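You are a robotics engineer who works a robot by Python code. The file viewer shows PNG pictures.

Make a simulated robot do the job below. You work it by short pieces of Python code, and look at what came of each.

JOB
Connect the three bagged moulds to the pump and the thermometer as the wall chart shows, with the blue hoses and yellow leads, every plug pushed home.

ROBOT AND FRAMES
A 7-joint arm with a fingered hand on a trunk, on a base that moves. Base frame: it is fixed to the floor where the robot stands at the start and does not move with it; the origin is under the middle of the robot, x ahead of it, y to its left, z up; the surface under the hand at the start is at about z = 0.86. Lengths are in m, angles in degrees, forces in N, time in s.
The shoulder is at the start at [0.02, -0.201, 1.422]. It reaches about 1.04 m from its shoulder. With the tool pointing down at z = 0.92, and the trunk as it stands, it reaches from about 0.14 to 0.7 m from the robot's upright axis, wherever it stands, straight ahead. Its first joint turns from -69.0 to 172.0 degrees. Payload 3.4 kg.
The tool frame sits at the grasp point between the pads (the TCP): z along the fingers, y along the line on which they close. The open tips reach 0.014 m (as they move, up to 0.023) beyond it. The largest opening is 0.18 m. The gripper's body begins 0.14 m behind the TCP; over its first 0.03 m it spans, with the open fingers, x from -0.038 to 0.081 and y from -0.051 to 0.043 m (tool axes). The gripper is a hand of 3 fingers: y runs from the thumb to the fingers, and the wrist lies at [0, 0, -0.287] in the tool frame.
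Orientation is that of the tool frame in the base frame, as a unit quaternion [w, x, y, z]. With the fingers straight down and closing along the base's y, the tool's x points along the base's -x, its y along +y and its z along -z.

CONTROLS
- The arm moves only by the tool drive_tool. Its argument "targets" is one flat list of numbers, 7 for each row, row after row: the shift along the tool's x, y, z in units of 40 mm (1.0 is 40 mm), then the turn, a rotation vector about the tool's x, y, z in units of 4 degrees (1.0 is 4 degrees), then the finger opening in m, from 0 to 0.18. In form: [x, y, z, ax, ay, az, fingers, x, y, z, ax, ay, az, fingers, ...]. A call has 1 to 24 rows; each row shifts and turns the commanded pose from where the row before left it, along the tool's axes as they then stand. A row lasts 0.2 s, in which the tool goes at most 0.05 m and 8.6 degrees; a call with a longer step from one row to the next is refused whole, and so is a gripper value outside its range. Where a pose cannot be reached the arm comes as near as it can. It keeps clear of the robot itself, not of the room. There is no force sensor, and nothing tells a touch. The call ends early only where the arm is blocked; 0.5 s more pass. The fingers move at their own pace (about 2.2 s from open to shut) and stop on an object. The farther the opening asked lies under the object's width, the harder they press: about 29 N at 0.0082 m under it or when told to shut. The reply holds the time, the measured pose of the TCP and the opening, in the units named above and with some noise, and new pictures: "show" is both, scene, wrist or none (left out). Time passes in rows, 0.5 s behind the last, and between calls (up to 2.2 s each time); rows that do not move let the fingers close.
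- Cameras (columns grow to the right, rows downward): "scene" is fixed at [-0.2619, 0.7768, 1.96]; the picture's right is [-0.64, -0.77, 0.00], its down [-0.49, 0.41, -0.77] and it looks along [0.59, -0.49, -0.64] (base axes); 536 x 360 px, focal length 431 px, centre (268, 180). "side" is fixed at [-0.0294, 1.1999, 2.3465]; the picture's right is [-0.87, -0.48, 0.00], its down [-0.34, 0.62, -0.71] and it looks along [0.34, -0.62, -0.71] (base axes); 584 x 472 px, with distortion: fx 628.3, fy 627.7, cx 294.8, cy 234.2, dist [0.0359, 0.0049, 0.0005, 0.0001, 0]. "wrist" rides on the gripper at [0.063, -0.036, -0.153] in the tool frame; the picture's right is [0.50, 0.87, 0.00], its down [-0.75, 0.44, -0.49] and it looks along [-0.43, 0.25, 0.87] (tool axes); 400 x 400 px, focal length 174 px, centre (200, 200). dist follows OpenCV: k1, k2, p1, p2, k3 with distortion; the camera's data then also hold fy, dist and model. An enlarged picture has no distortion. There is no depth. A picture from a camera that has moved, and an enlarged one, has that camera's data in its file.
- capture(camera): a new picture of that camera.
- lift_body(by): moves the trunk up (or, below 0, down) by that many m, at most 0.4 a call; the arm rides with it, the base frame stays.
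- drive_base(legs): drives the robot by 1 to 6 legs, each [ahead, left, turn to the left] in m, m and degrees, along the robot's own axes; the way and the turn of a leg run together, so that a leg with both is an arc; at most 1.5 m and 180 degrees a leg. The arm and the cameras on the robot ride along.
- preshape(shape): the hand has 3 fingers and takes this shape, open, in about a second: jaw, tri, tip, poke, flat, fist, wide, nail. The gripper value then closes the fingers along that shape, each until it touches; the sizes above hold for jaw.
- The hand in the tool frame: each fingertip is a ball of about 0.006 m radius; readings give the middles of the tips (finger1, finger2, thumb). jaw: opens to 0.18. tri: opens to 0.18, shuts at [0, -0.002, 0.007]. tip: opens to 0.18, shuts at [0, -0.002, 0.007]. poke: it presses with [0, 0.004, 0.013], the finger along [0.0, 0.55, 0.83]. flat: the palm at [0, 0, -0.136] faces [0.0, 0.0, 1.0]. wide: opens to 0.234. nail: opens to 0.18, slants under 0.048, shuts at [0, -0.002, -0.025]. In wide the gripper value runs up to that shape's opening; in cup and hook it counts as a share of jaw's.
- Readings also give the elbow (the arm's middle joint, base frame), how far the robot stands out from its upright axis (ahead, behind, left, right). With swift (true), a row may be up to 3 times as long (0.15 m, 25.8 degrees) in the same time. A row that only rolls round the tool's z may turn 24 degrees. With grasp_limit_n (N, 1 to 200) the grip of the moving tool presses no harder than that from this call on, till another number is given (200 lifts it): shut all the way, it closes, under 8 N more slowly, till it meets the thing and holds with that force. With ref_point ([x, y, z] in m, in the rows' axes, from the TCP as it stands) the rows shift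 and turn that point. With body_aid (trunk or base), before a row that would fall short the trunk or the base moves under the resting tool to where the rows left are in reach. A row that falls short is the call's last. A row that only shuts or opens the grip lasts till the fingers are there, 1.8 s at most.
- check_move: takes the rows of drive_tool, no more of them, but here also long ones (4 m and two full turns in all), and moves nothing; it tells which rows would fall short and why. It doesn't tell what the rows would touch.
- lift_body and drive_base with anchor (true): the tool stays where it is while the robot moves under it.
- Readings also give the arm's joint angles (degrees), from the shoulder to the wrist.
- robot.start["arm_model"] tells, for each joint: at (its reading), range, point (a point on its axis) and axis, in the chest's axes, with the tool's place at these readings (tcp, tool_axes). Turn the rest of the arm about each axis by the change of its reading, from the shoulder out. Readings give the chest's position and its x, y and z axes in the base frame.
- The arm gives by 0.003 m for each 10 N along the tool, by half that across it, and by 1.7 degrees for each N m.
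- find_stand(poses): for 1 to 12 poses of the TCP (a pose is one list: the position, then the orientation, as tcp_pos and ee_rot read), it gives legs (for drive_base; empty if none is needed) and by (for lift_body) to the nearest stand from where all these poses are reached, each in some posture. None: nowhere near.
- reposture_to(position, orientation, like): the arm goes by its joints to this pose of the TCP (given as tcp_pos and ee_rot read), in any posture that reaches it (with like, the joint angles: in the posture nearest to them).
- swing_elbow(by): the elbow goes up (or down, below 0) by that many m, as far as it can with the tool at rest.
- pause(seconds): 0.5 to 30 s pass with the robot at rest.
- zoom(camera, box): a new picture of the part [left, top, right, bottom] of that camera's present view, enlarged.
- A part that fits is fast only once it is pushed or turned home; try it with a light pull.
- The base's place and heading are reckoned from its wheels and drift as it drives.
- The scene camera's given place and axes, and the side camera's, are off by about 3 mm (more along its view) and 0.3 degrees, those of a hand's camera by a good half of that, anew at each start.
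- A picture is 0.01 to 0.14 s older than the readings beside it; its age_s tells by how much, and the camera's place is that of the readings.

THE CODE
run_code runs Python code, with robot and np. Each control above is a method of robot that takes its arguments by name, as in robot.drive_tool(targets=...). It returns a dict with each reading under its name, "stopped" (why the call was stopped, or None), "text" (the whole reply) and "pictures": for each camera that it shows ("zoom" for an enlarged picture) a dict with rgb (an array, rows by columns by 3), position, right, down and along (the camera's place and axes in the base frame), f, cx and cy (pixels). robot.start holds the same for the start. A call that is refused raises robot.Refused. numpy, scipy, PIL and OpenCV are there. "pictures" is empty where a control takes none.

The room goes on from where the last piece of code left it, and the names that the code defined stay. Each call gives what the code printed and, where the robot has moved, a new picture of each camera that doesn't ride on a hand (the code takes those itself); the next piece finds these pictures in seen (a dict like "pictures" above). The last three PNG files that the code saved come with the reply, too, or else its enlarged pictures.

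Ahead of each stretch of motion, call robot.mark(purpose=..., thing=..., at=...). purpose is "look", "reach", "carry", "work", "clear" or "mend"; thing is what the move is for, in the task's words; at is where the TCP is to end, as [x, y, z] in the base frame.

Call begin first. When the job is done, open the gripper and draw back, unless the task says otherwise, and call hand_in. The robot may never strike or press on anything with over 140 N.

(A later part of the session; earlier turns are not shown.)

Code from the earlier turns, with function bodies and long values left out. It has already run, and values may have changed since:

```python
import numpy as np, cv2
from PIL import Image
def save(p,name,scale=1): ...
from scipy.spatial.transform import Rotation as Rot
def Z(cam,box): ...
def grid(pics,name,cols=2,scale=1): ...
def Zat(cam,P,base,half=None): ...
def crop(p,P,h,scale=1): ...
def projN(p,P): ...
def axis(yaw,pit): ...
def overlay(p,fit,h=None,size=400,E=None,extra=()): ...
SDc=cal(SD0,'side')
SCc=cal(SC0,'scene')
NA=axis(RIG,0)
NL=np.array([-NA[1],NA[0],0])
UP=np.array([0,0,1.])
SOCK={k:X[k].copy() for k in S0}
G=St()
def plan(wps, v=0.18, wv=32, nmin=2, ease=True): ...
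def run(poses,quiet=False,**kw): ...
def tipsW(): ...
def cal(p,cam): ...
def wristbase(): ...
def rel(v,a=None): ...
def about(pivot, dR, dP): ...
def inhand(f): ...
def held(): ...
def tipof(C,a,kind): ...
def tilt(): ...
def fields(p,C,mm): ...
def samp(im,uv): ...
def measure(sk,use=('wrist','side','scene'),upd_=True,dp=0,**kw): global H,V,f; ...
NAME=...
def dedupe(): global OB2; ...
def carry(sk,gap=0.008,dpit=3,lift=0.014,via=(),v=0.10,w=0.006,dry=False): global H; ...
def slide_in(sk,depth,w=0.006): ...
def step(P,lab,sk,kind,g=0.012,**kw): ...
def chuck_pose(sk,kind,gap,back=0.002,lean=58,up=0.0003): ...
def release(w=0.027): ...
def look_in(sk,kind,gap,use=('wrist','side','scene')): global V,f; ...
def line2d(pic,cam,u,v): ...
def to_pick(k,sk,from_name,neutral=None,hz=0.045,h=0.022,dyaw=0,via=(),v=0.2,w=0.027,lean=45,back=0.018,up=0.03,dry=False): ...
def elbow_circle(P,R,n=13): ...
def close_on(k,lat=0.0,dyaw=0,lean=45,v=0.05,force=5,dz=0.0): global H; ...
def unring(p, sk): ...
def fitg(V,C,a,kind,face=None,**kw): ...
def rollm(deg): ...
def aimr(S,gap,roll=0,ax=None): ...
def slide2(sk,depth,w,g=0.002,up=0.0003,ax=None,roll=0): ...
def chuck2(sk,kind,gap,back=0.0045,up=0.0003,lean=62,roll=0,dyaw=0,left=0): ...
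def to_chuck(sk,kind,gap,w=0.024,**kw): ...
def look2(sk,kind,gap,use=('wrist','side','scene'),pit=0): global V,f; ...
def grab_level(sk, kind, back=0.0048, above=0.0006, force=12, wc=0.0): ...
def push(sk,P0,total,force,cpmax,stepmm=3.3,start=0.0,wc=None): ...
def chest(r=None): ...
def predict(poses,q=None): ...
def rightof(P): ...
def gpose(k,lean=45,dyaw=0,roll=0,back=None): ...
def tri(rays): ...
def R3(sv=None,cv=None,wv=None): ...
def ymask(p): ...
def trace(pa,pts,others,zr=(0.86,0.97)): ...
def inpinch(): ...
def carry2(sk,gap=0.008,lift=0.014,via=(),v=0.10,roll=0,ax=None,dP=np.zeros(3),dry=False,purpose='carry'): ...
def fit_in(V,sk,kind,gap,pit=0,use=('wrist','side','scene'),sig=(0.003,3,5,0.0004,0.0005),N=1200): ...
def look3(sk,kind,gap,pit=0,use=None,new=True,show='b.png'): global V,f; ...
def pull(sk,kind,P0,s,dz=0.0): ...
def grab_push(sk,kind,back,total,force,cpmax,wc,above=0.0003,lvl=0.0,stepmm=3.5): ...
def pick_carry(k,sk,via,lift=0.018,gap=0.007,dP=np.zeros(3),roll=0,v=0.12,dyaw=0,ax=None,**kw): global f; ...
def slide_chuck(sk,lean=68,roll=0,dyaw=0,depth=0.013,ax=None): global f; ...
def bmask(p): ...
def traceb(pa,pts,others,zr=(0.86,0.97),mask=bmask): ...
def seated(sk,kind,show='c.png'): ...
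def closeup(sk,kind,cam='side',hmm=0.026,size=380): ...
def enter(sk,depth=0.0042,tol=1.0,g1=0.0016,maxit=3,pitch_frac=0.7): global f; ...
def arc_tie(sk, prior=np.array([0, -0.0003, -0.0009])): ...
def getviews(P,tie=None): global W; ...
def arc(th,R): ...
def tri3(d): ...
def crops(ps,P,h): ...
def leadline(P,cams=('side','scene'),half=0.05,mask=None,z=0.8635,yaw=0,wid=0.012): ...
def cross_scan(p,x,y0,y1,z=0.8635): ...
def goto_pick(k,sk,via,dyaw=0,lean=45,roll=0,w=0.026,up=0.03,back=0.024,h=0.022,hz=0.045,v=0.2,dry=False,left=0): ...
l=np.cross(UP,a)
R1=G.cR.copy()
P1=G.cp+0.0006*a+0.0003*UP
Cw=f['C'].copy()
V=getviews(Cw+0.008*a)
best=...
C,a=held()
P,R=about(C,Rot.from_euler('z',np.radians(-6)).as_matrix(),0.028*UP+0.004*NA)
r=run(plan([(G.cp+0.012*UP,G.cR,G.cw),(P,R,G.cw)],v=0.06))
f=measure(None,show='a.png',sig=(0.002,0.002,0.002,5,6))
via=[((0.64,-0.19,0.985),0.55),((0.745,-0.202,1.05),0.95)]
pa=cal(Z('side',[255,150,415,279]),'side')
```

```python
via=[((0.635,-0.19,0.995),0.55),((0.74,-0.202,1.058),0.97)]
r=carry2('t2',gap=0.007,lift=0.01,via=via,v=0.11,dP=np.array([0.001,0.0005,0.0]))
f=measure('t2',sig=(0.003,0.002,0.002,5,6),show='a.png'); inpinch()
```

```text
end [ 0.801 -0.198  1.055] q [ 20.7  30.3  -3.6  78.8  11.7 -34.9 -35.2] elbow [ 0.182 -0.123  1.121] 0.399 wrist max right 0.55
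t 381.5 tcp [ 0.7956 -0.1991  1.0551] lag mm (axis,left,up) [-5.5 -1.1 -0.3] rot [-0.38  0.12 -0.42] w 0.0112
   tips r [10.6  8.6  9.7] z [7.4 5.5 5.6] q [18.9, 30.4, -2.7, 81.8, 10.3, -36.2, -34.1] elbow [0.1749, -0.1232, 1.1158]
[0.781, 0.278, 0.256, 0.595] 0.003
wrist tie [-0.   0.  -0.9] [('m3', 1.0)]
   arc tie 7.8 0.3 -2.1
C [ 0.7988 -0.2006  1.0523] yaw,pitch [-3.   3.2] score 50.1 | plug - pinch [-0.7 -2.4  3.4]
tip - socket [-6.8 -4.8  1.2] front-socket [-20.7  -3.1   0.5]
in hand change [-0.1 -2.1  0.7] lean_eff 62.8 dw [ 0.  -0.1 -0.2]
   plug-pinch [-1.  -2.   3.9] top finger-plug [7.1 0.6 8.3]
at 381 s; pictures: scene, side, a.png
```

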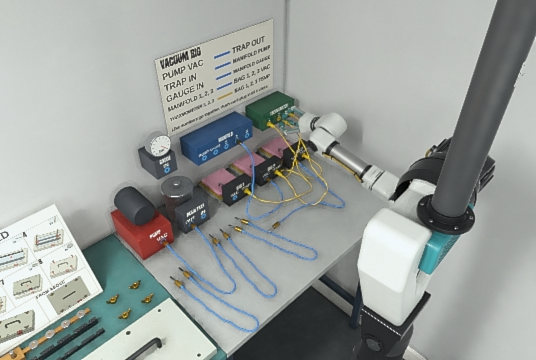

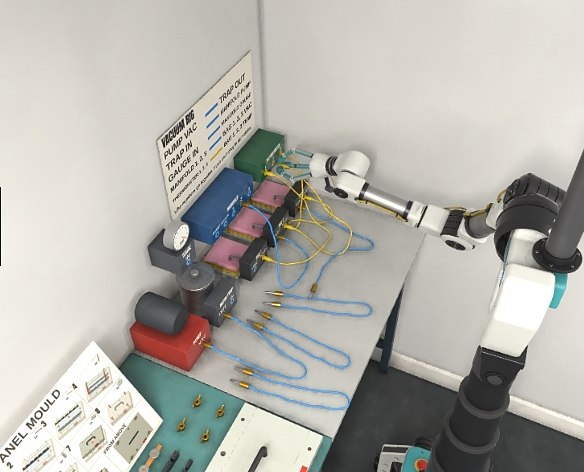

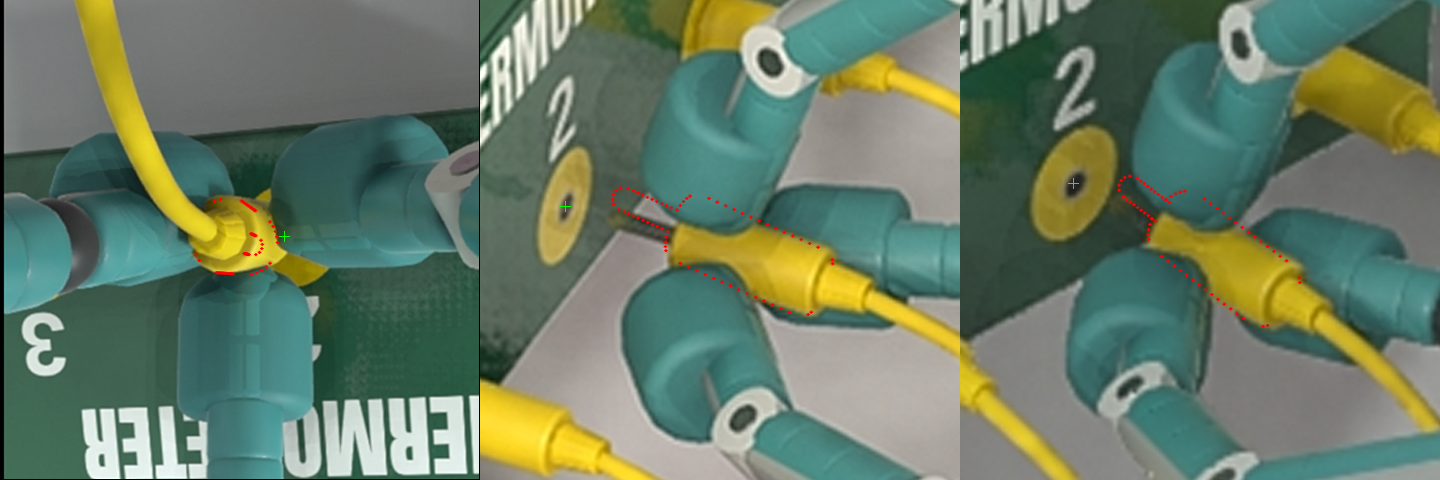

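```python
res=[]
C0=f['C'].copy()
for dl,y,p_ in ((0.002,3,0),(0.002,3,-3),(0.001,6,-2),(0.002,0,-3),(0.0,3,-4)):
    ff=fitg(V,C0+dl*NL-0.0005*UP,axis(np.radians(y),np.radians(p_)),'y',face=SOCK['t2'],extra=[SOCK['t2']],sig=(0.002,0.002,0.002,3,3),show=None); res.append(ff)
    print('    tip',rel(tipof(ff['C'],ff['a'],'y')-SOCK['t2']))
f=max(res,key=lambda x:x['score'])
grid([overlay(p,f,size=520,extra=[SOCK['t2']]) for p in V.values()],'a.png',3)
V2={c:cal(Zat(c,SOCK['t2']-0.012*NA,b),c) for c,b in (('side',SDc),('scene',SCc))}
qs=crops(V2,SOCK['t2']-0.012*NA,0.016); grid([np.clip(q['rgb'].astype(float)*1.6,0,255).astype(np.uint8) for q in qs.values()],'b.png',2)
```

```text
C [ 0.7984 -0.2     1.0518] yaw,pitch [2.7 0.7] score 50.5 | plug - pinch [-1.6 -1.7  2.8]
    tip [-7.  -1.5 -0.4]
C [ 0.7983 -0.2     1.0518] yaw,pitch [2.6 0.6] score 50.3 | plug - pinch [-1.6 -1.6  2.8]
    tip [-7.  -1.5 -0.5]
C [ 0.7984 -0.2     1.0518] yaw,pitch [2.8 0.8] score 50.4 | plug - pinch [-1.6 -1.7  2.8]
    tip [-7.  -1.5 -0.4]
C [ 0.7989 -0.2007  1.0523] yaw,pitch [-3.3  2.8] score 49.6 | plug - pinch [-0.7 -2.5  3.3]
    tip [-6.7 -5.   1. ]
C [ 0.7984 -0.2     1.0518] yaw,pitch [2.5 0.6] score 50.1 | plug - pinch [-1.6 -1.7  2.8]
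    tip [-7.  -1.6 -0.5]
at 381 s; pictures: a.png, b.png
```

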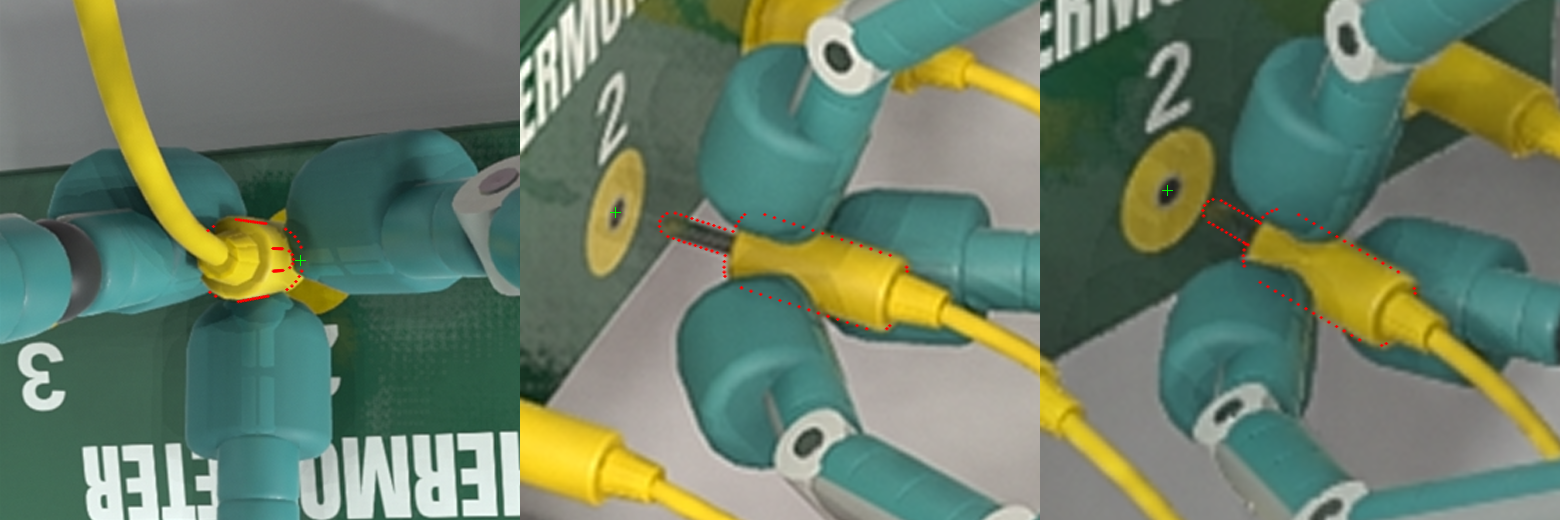

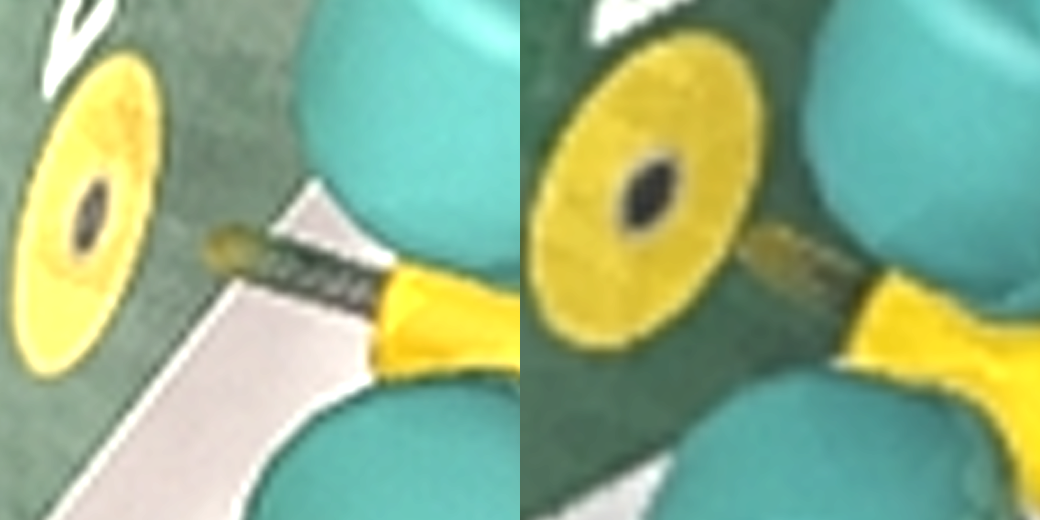

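```python
ff=fitg(V,f['C'],f['a'],'y',face=SOCK['t2'],use=('side','scene'),sig=(0.002,0.002,0.002,3,3),show=None); print('tip',rel(tipof(ff['C'],ff['a'],'y')-SOCK['t2']))
H=inhand(f)
P,R=aimr(SOCK['t2']+0.0001*UP,0.0018,0,axis(np.radians(3.5),0)); P=P-0.0004*NL
robot.mark(purpose='work',thing=NAME['t2'],at=[float(x) for x in P+0.011*NA])
run(plan([(P,R,G.cw)],v=0.025,wv=15,nmin=2,ease=False))
f=measure('t2',sig=(0.0015,0.001,0.0015,2,2),show='a.png'); inpinch()
ff=fitg(V,f['C'],f['a'],'y',face=SOCK['t2'],use=('side','scene'),sig=(0.002,0.002,0.002,3,3),show=None); print('tip',rel(tipof(ff['C'],ff['a'],'y')-SOCK['t2']))
def tipview(sk,back=0.008,name='b.png'):
    V2={c:cal(Zat(c,SOCK[sk]-back*NA,b),c) for c,b in (('side',SDc),('scene',SCc))}
    qs=crops(V2,SOCK[sk]-back*NA,0.016); ims=[]
    for q in qs.values():
        im=np.clip(q['rgb'].astype(float)*1.5,0,255).astype(np.uint8).copy()
        for u in projN(q,SOCK[sk]-np.outer(np.arange(0,0.02,0.002),NA)): cv2.circle(im,(int(u[0]),int(u[1])),2,(255,0,0),-1)
        ims.append(im)
    grid(ims,name,2)
tipview('t2')
```

```text
C [ 0.7984 -0.2001  1.0518] yaw,pitch [2.8 0.7] score 34.2 | plug - pinch [-1.6 -1.7  2.8]
tip [-7.  -1.5 -0.4]
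t 382.2 tcp [ 0.801  -0.1999  1.0573] lag mm (axis,left,up) [-5.4 -3.   0.9] rot [ 0.07 -0.26 -0.58] w 0.0112
   tips r [10.6  8.6  9.7] z [7.4 5.5 5.6] q [19.9, 31.0, -3.5, 81.0, 11.9, -36.4, -34.6] elbow [0.1799, -0.1227, 1.1199]
wrist tie [-0.3  0.5 -1.5] [('m3', 0.85)]
   arc tie 10.8 1.7 -3.1
C [ 0.8039 -0.2006  1.0518] yaw,pitch [3.9 1.1] score 44.5 | plug - pinch [-0.6 -3.8  2.9]
tip - socket [-1.5 -1.9 -0.3] front-socket [-15.5  -1.8  -0.6]
in hand change [ 1.  -2.1  0.1] lean_eff 62.9 dw [-0.  -0.1 -0.2]
   plug-pinch [-0.8 -3.4  3.4] top finger-plug [6.4 1.2 8.9]
C [ 0.8037 -0.1994  1.053 ] yaw,pitch [ 1.6 -1.8] score 33.1 | plug - pinch [-0.8 -2.6  4.1]
tip [-1.7 -1.8 -0.4]
at 382 s; pictures: scene, side, a.png, b.png
```

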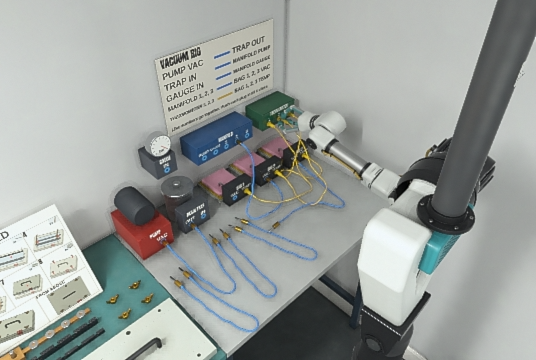

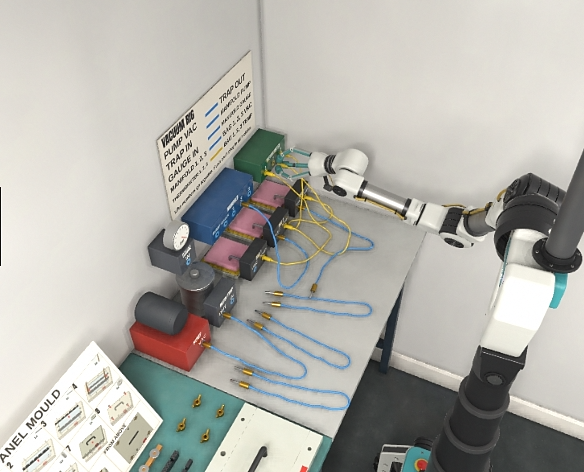

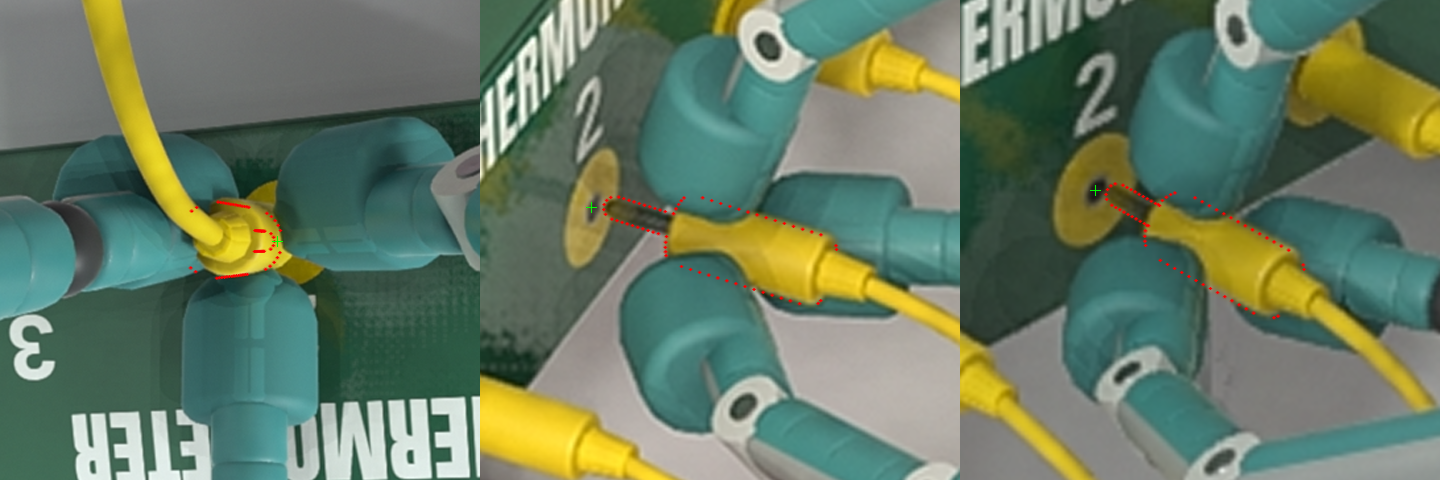

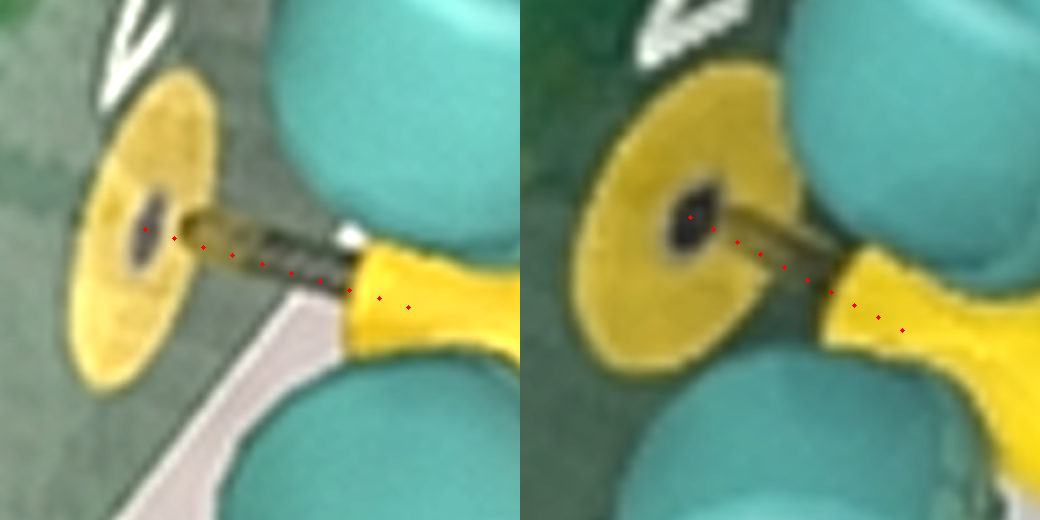

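```python
Wb=wristbase(); pw=cal(Zat('wrist',SOCK['t2'],Wb,half=34),'wrist')
S=SOCK['t2']; hh=int(0.022*pw['f']/((S-pw['position'])@pw['along'])); q=crop(pw,S,hh,400/hh)
im=np.clip(q['rgb'].astype(float)*1.3,0,255).astype(np.uint8).copy()
th=np.linspace(0,2*np.pi,48,endpoint=False)
for u in projN(q,S+0.009*(np.outer(np.cos(th),NL)+np.outer(np.sin(th),UP))): cv2.circle(im,(int(u[0]),int(u[1])),2,(255,0,0),-1)
for u in projN(q,np.array([S,S+0.002*NL,S+0.002*UP])): cv2.circle(im,(int(u[0]),int(u[1])),3,(0,0,255),-1); print(u)
Image.fromarray(im).save('a.png'); QW=q
```

```text
[400.59140118 402.14254586]
[436.3257564  399.01100532]
[403.53186298 438.59431674]
at 382 s; pictures: a.png
```

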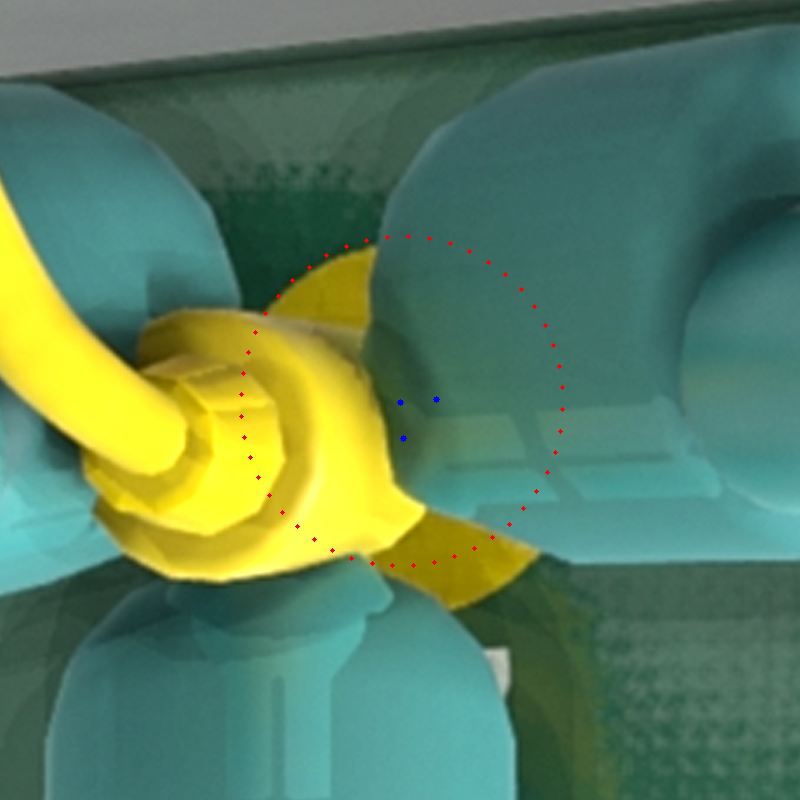

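```python
P=G.cp+0.0019*NL-0.0003*UP+0.0002*NA
run([(P,G.cR.copy(),G.cw)])
wristbase(); C,a=held(); V=getviews(C+0.012*a)
ff=fitg(V,f['C']+0.0015*NL,axis(np.radians(3.5),0),'y',face=SOCK['t2'],use=('side','scene'),sig=(0.001,0.001,0.0006,1.5,1.5),show=None); print('tip',rel(tipof(ff['C'],ff['a'],'y')-SOCK['t2']))
tipview('t2')
def ringview(sk,name='a.png'):
    Wb=wristbase(); pw=cal(Zat('wrist',SOCK[sk],Wb,half=34),'wrist'); S=SOCK[sk]
    hh=int(0.022*pw['f']/((S-pw['position'])@pw['along'])); q=crop(pw,S,hh,400/hh)
    im=np.clip(q['rgb'].astype(float)*1.3,0,255).astype(np.uint8).copy(); th=np.linspace(0,2*np.pi,48,endpoint=False); S=S+0.0014*UP
    for u in projN(q,S+0.0101*(np.outer(np.cos(th),NL)+np.outer(np.sin(th),UP))): cv2.circle(im,(int(u[0]),int(u[1])),2,(255,0,0),-1)
    for u in projN(q,np.array([S,S+0.002*NL,S+0.002*UP])): cv2.circle(im,(int(u[0]),int(u[1])),3,(0,0,255),-1); print(u)
    Image.fromarray(im).save(name)
ringview('t2')
```

```text
t 382.9 tcp [ 0.8005 -0.1976  1.0568] lag mm (axis,left,up) [-5.9 -2.6  0.7] rot [-0.05 -0.17 -0.79] w 0.0112
   tips r [10.6  8.6  9.7] z [7.4 5.5 5.6] q [20.0, 30.9, -3.6, 80.8, 11.8, -36.4, -34.6] elbow [0.1799, -0.1227, 1.1199]
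wrist tie [ 0.2 -0.3 -1.1] [('m3', 0.9)]
   arc tie 12.6 0.3 -2.3
C [ 0.8047 -0.1983  1.0525] yaw,pitch [5.2 2.2] score 30.6 | plug - pinch [-0.4 -2.   4. ]
tip [-0.6  1.   0.9]
[401.89287792 425.58396931]
[437.80070778 422.54933711]
[404.88468047 462.23484988]
at 383 s; pictures: scene, side, b.png, a.png
```

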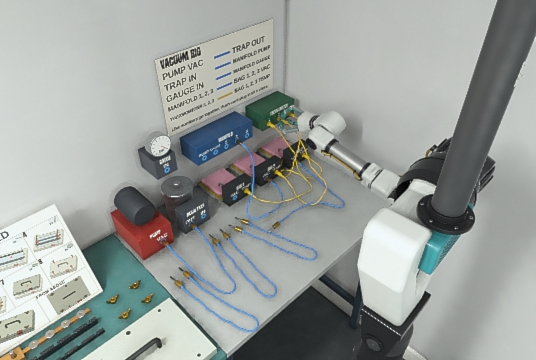

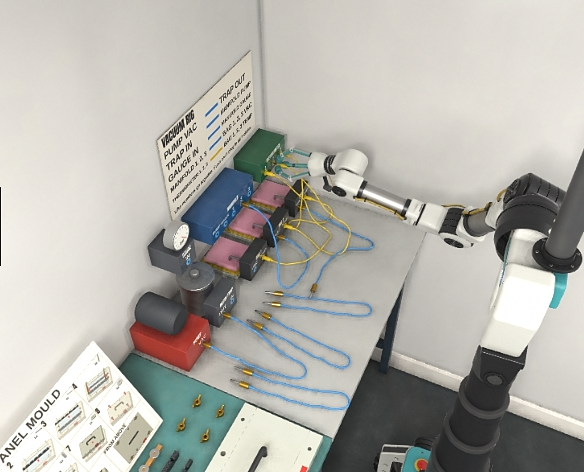

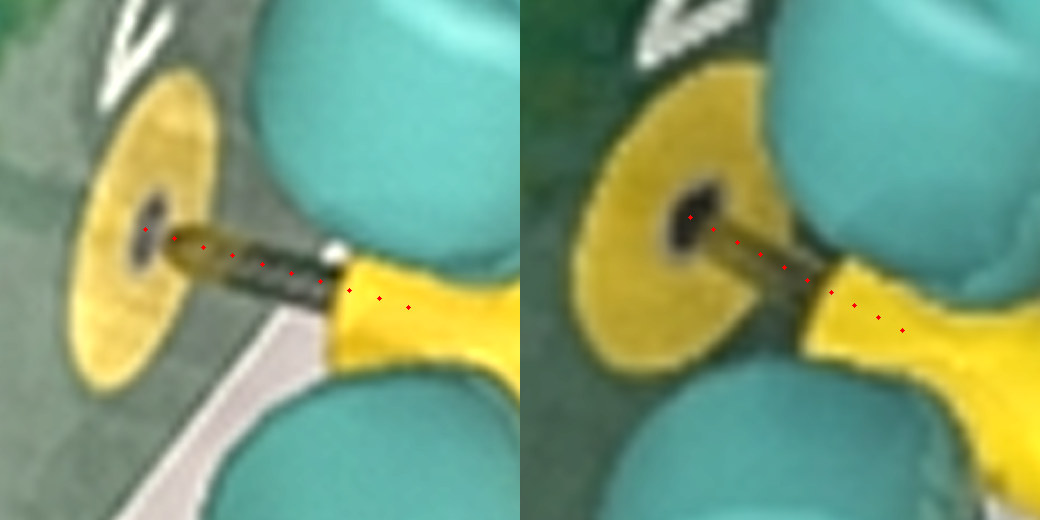

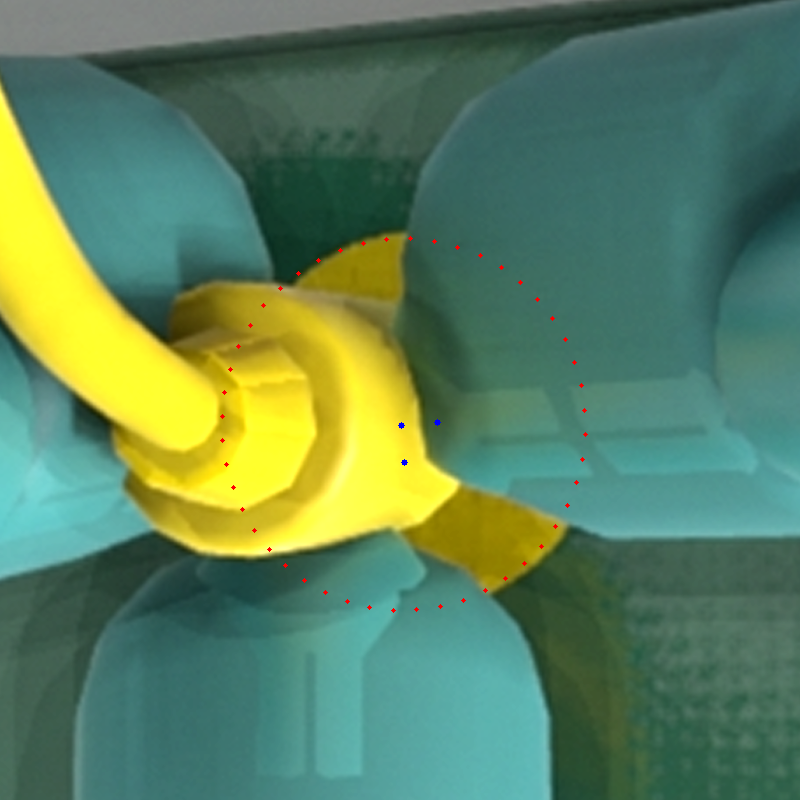

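```python
Pe=G.cp+0.0002*UP; R=G.cR.copy()
r=run([(Pe+s*NA,R,G.cw) for s in (0.002,0.0045,0.007,0.0095,0.0105)]); print(tilt())
gap=look3('t2','y',0.007,pit=0)
```

```text
t 384.4 tcp [ 0.8107 -0.1972  1.0572] lag mm (axis,left,up) [-6.2 -2.9  0.9] rot [ 0.01 -0.13 -0.63] w 0.0107
   tips r [10.1  8.1  9.7] z [6.  6.  5.6] q [21.8, 30.7, -4.4, 78.8, 11.9, -35.9, -34.9] elbow [0.1902, -0.12, 1.1265]
0.0028
wrist tie [-0.4  0.6 -1.1] [('m3', 0.62)]
   arc tie 11.4 3.0 -1.5
gap 7.3 yaw,pit [2.6 0.2] mouth [0.  0.1] score 32.3 | centroid along 4.2 off plug [3.  1.8] off socket [3.5 1.8] cmd-meas [ 7.1 -0.6 -1. ] tilt 0.0028
at 384 s; pictures: scene, side, b.png
```

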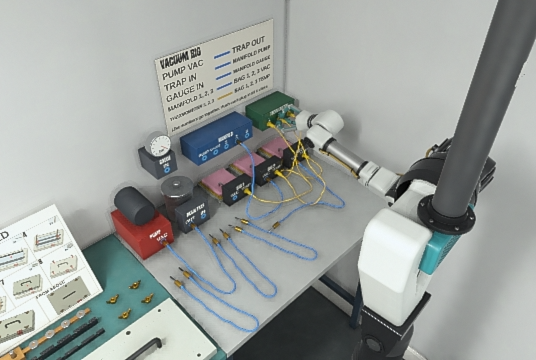

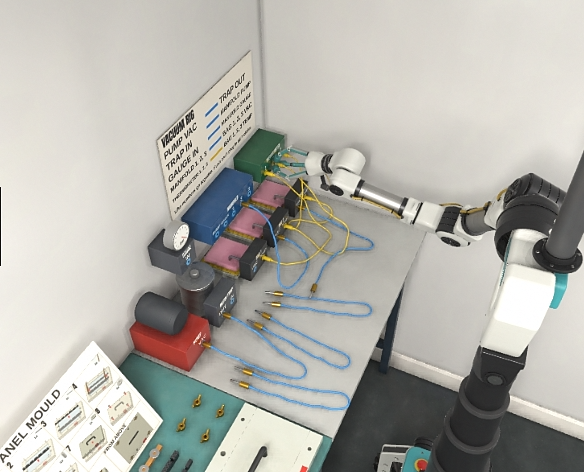

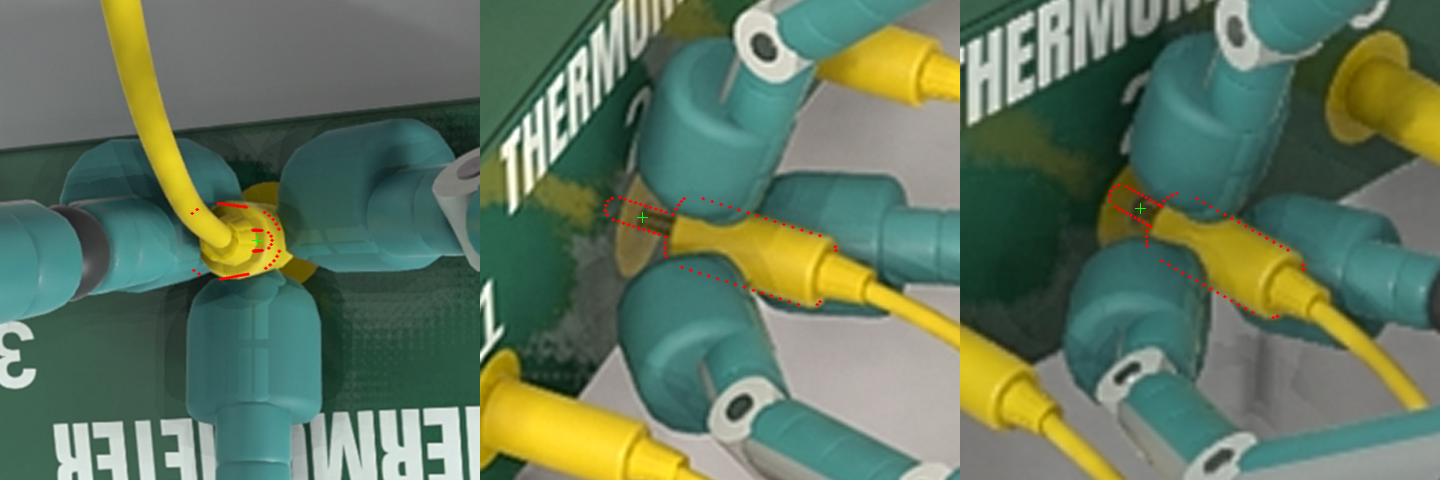

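```python
wristbase(); G.p=G.p+np.array([0,0,-0.0012])
r=to_chuck('t2','y',gap+0.0003,up=-0.002,lean=68,roll=0,dyaw=0); print(r['stands out'])
gap=look3('t2','y',gap,pit=4)
```

```text
t 386.7 tcp [ 0.803  -0.1994  1.0522] lag mm (axis,left,up) [-4.3 -3.   0.3] rot [ 0.02 -0.14 -0.63] w 0.024
   tips r [18.2 17.4 19.3] z [8.2 7.7 6.7] q [19.0, 43.0, -13.3, 79.0, 31.5, -24.4, -46.2] elbow [0.1674, -0.188, 1.1602]
[0.792, 0.278, 0.256, 0.618]
wrist tie [-0.5  0.4 -0.6] [('t2', 0.83), ('m3', 1.0)]
   arc tie 62.2 0.3 -0.5
gap 6.7 yaw,pit [4.3 5.3] mouth [ 0.4 -0.7] score 31.4 | centroid along -4.1 off plug [-1.1  0.4] off socket [-0.7 -2.4] cmd-meas [ 5.3  3.2 -0.9] tilt 0.003
at 387 s; pictures: scene, side, b.png
```

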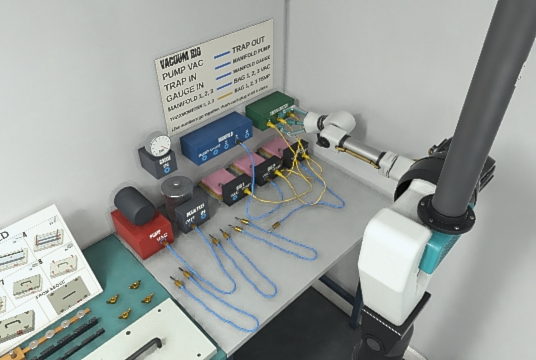

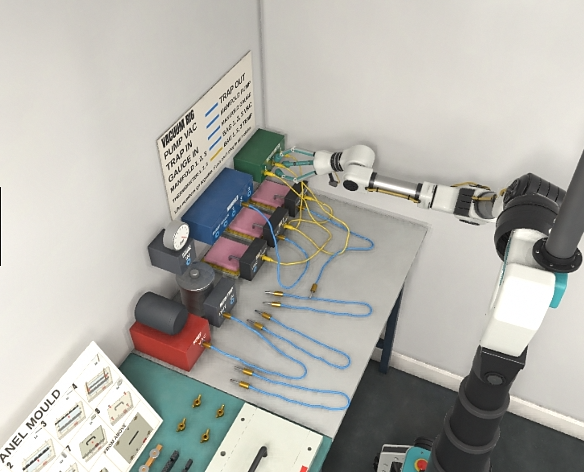

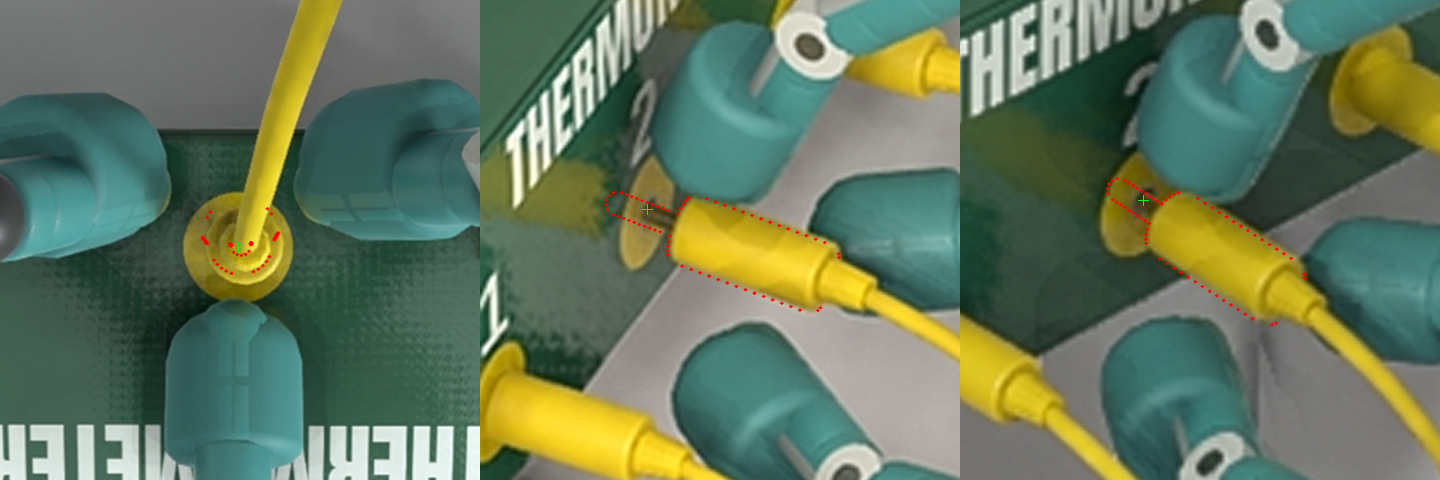

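```python
gap=look3('t2','y',0.007,pit=1,use=('wrist','side','scene'),new=False,show='c.png')
P0=grab_level('t2','y',back=0.0048,above=0.0002)
gap=look3('t2','y',gap,pit=0,show='a.png')
g0=gap
if abs(rel(G.cen-SOCK['t2'])[1:]).max()<1.6 and G.w>0.007:
    r=push('t2',P0,g0+0.0085,18,0.006)
    g=look3('t2','y',0.001)
```

```text
gap 7.4 yaw,pit [-0.2  4.5] mouth [0.3 0.5] score 44.4 | centroid along -3.4 off plug [-2.8 -1. ] off socket [-0.7 -2.4] cmd-meas [ 5.3  3.2 -0.9] tilt 0.003
shift [-1.2  2.9  1.1] level [ 0.  -2.2  1.6]
t 389.6 tcp [ 0.8008 -0.1971  1.0557] lag mm (axis,left,up) [-5.1 -1.3  1.1] rot [ 0.12 -0.14 -0.4 ] w 0.0126
   tips r [ 9.3 10.1 10.2] z [5.6 6.1 6. ] q [18.8, 43.3, -13.3, 79.5, 31.7, -24.7, -46.0] elbow [0.1688, -0.1892, 1.1607]
wrist tie [-0.2  0.3 -1.1] [('m3', 1.0)]
   arc tie 17.3 -0.4 -0.9
gap 6.7 yaw,pit [ 4.5 -0.3] mouth [ 0.2 -0.3] score 31.0 | centroid along -5.0 off plug [0.2 0.6] off socket [0.3 0.5] cmd-meas [ 5.1  2.9 -1. ] tilt 0.003
t 391.0 tcp [ 0.81   -0.1982  1.0562] lag mm (axis,left,up) [-11.3  -2.3   2.3] rot [ 0.05 -0.03 -0.44] w 0.0144
   tips r [10.6  8.6 10.2] z [6.3 4.5 6. ] q [21.6, 43.1, -15.3, 76.6, 33.1, -24.1, -47.3] elbow [0.1811, -0.1859, 1.1643]
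wrist tie [-0.2  0.2 -0.2] [('m3', 1.0)]
   arc tie 11.5 -1.4 1.1
gap 0.0 yaw,pit [ 4.1 -1.4] mouth [-0.  -0.1] score 33.1 | centroid along -2.7 off plug [-1.7  1.6] off socket [-1.7  1.9] cmd-meas [11.2  4.2 -3.2] tilt 0.0008
at 391 s; pictures: scene, side, c.png, a.png, b.png
```

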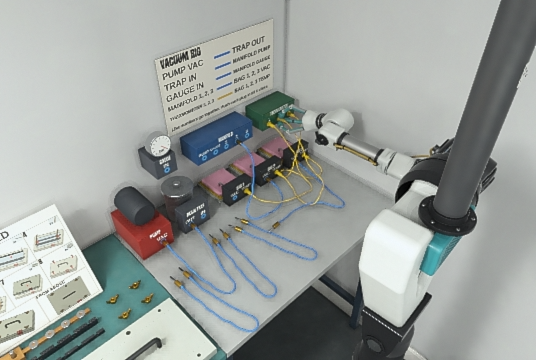

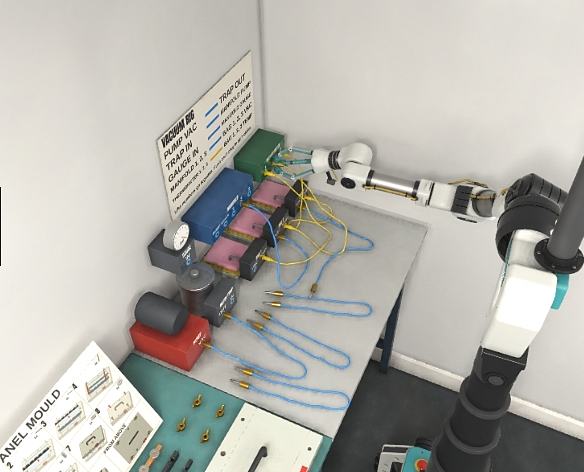

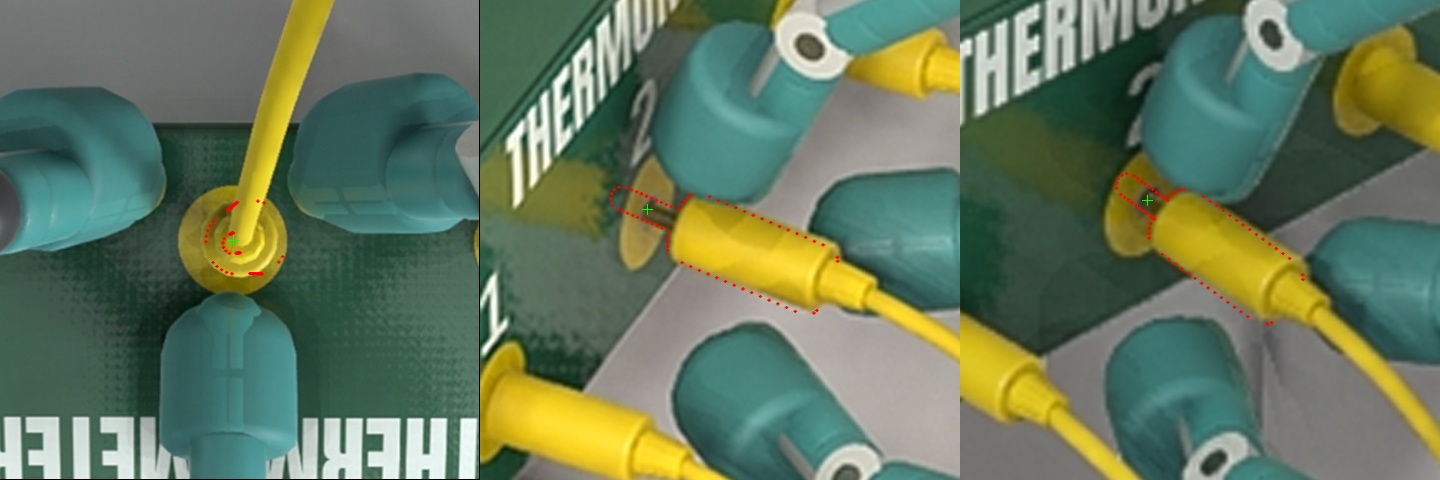

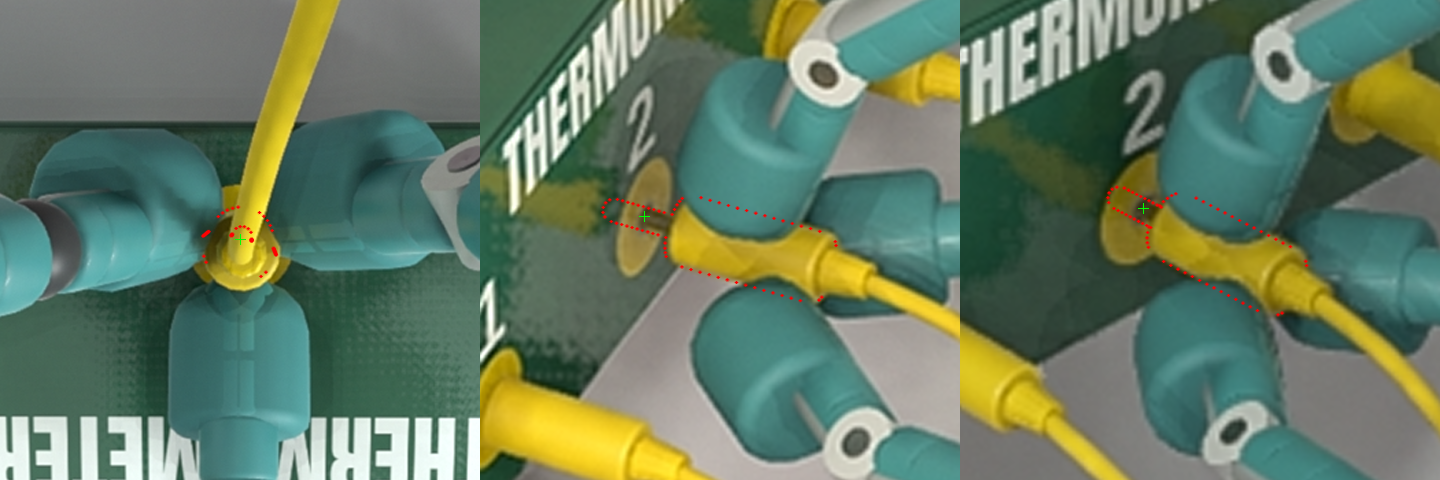

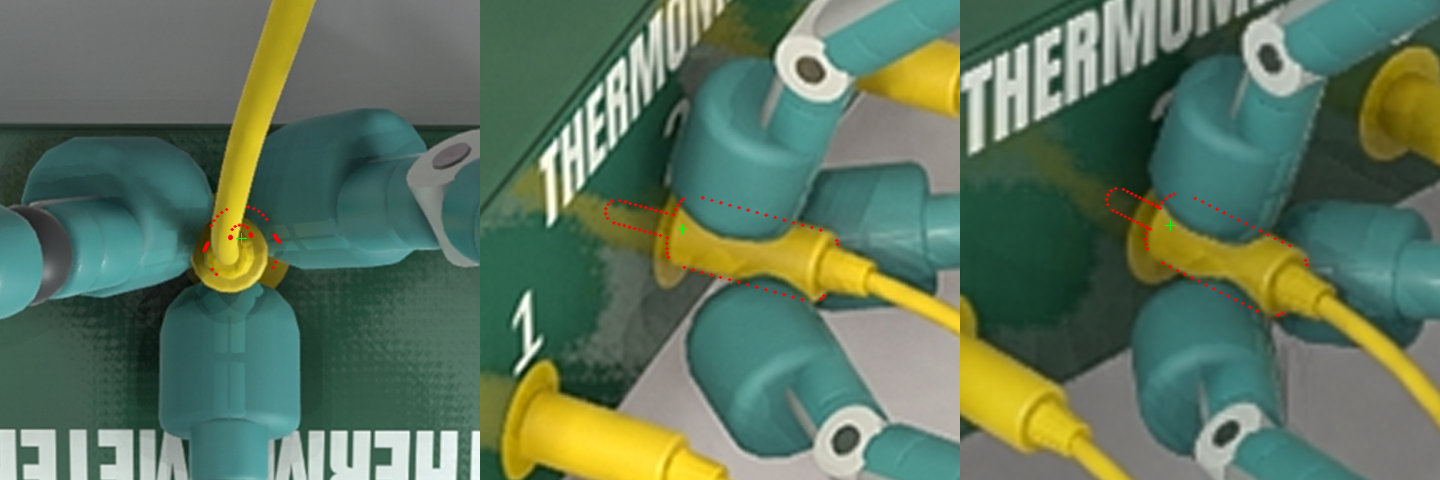

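```python
g=pull('t2','y',P0,g0-0.0014,-0.0003)
NEU=P0+(g0+0.0012)*NA
pa=cal(Z('side',[235,170,425,324]),'side'); save(pa,'a.png',2)
pb=cal(Zat('scene',np.array([0.56,0.0,0.88]),SCc,half=85),'scene'); save(pb,'c.png',2)
```

```text
wrist tie [ 0.2 -0.2 -1.6] [('m3', 1.0)]
   arc tie 13.9 1.8 -2.5
gap 0.0 yaw,pit [ 3.  -3.1] mouth [ 0.2 -0.4] score 32.9 | centroid along -3.6 off plug [ 2.9 -1.1] off socket [ 3.5 -0.5] cmd-meas [ 2.3 -0.3 -0.3] tilt 0.0034
at 392 s; pictures: scene, side, b.png, a.png, c.png
```

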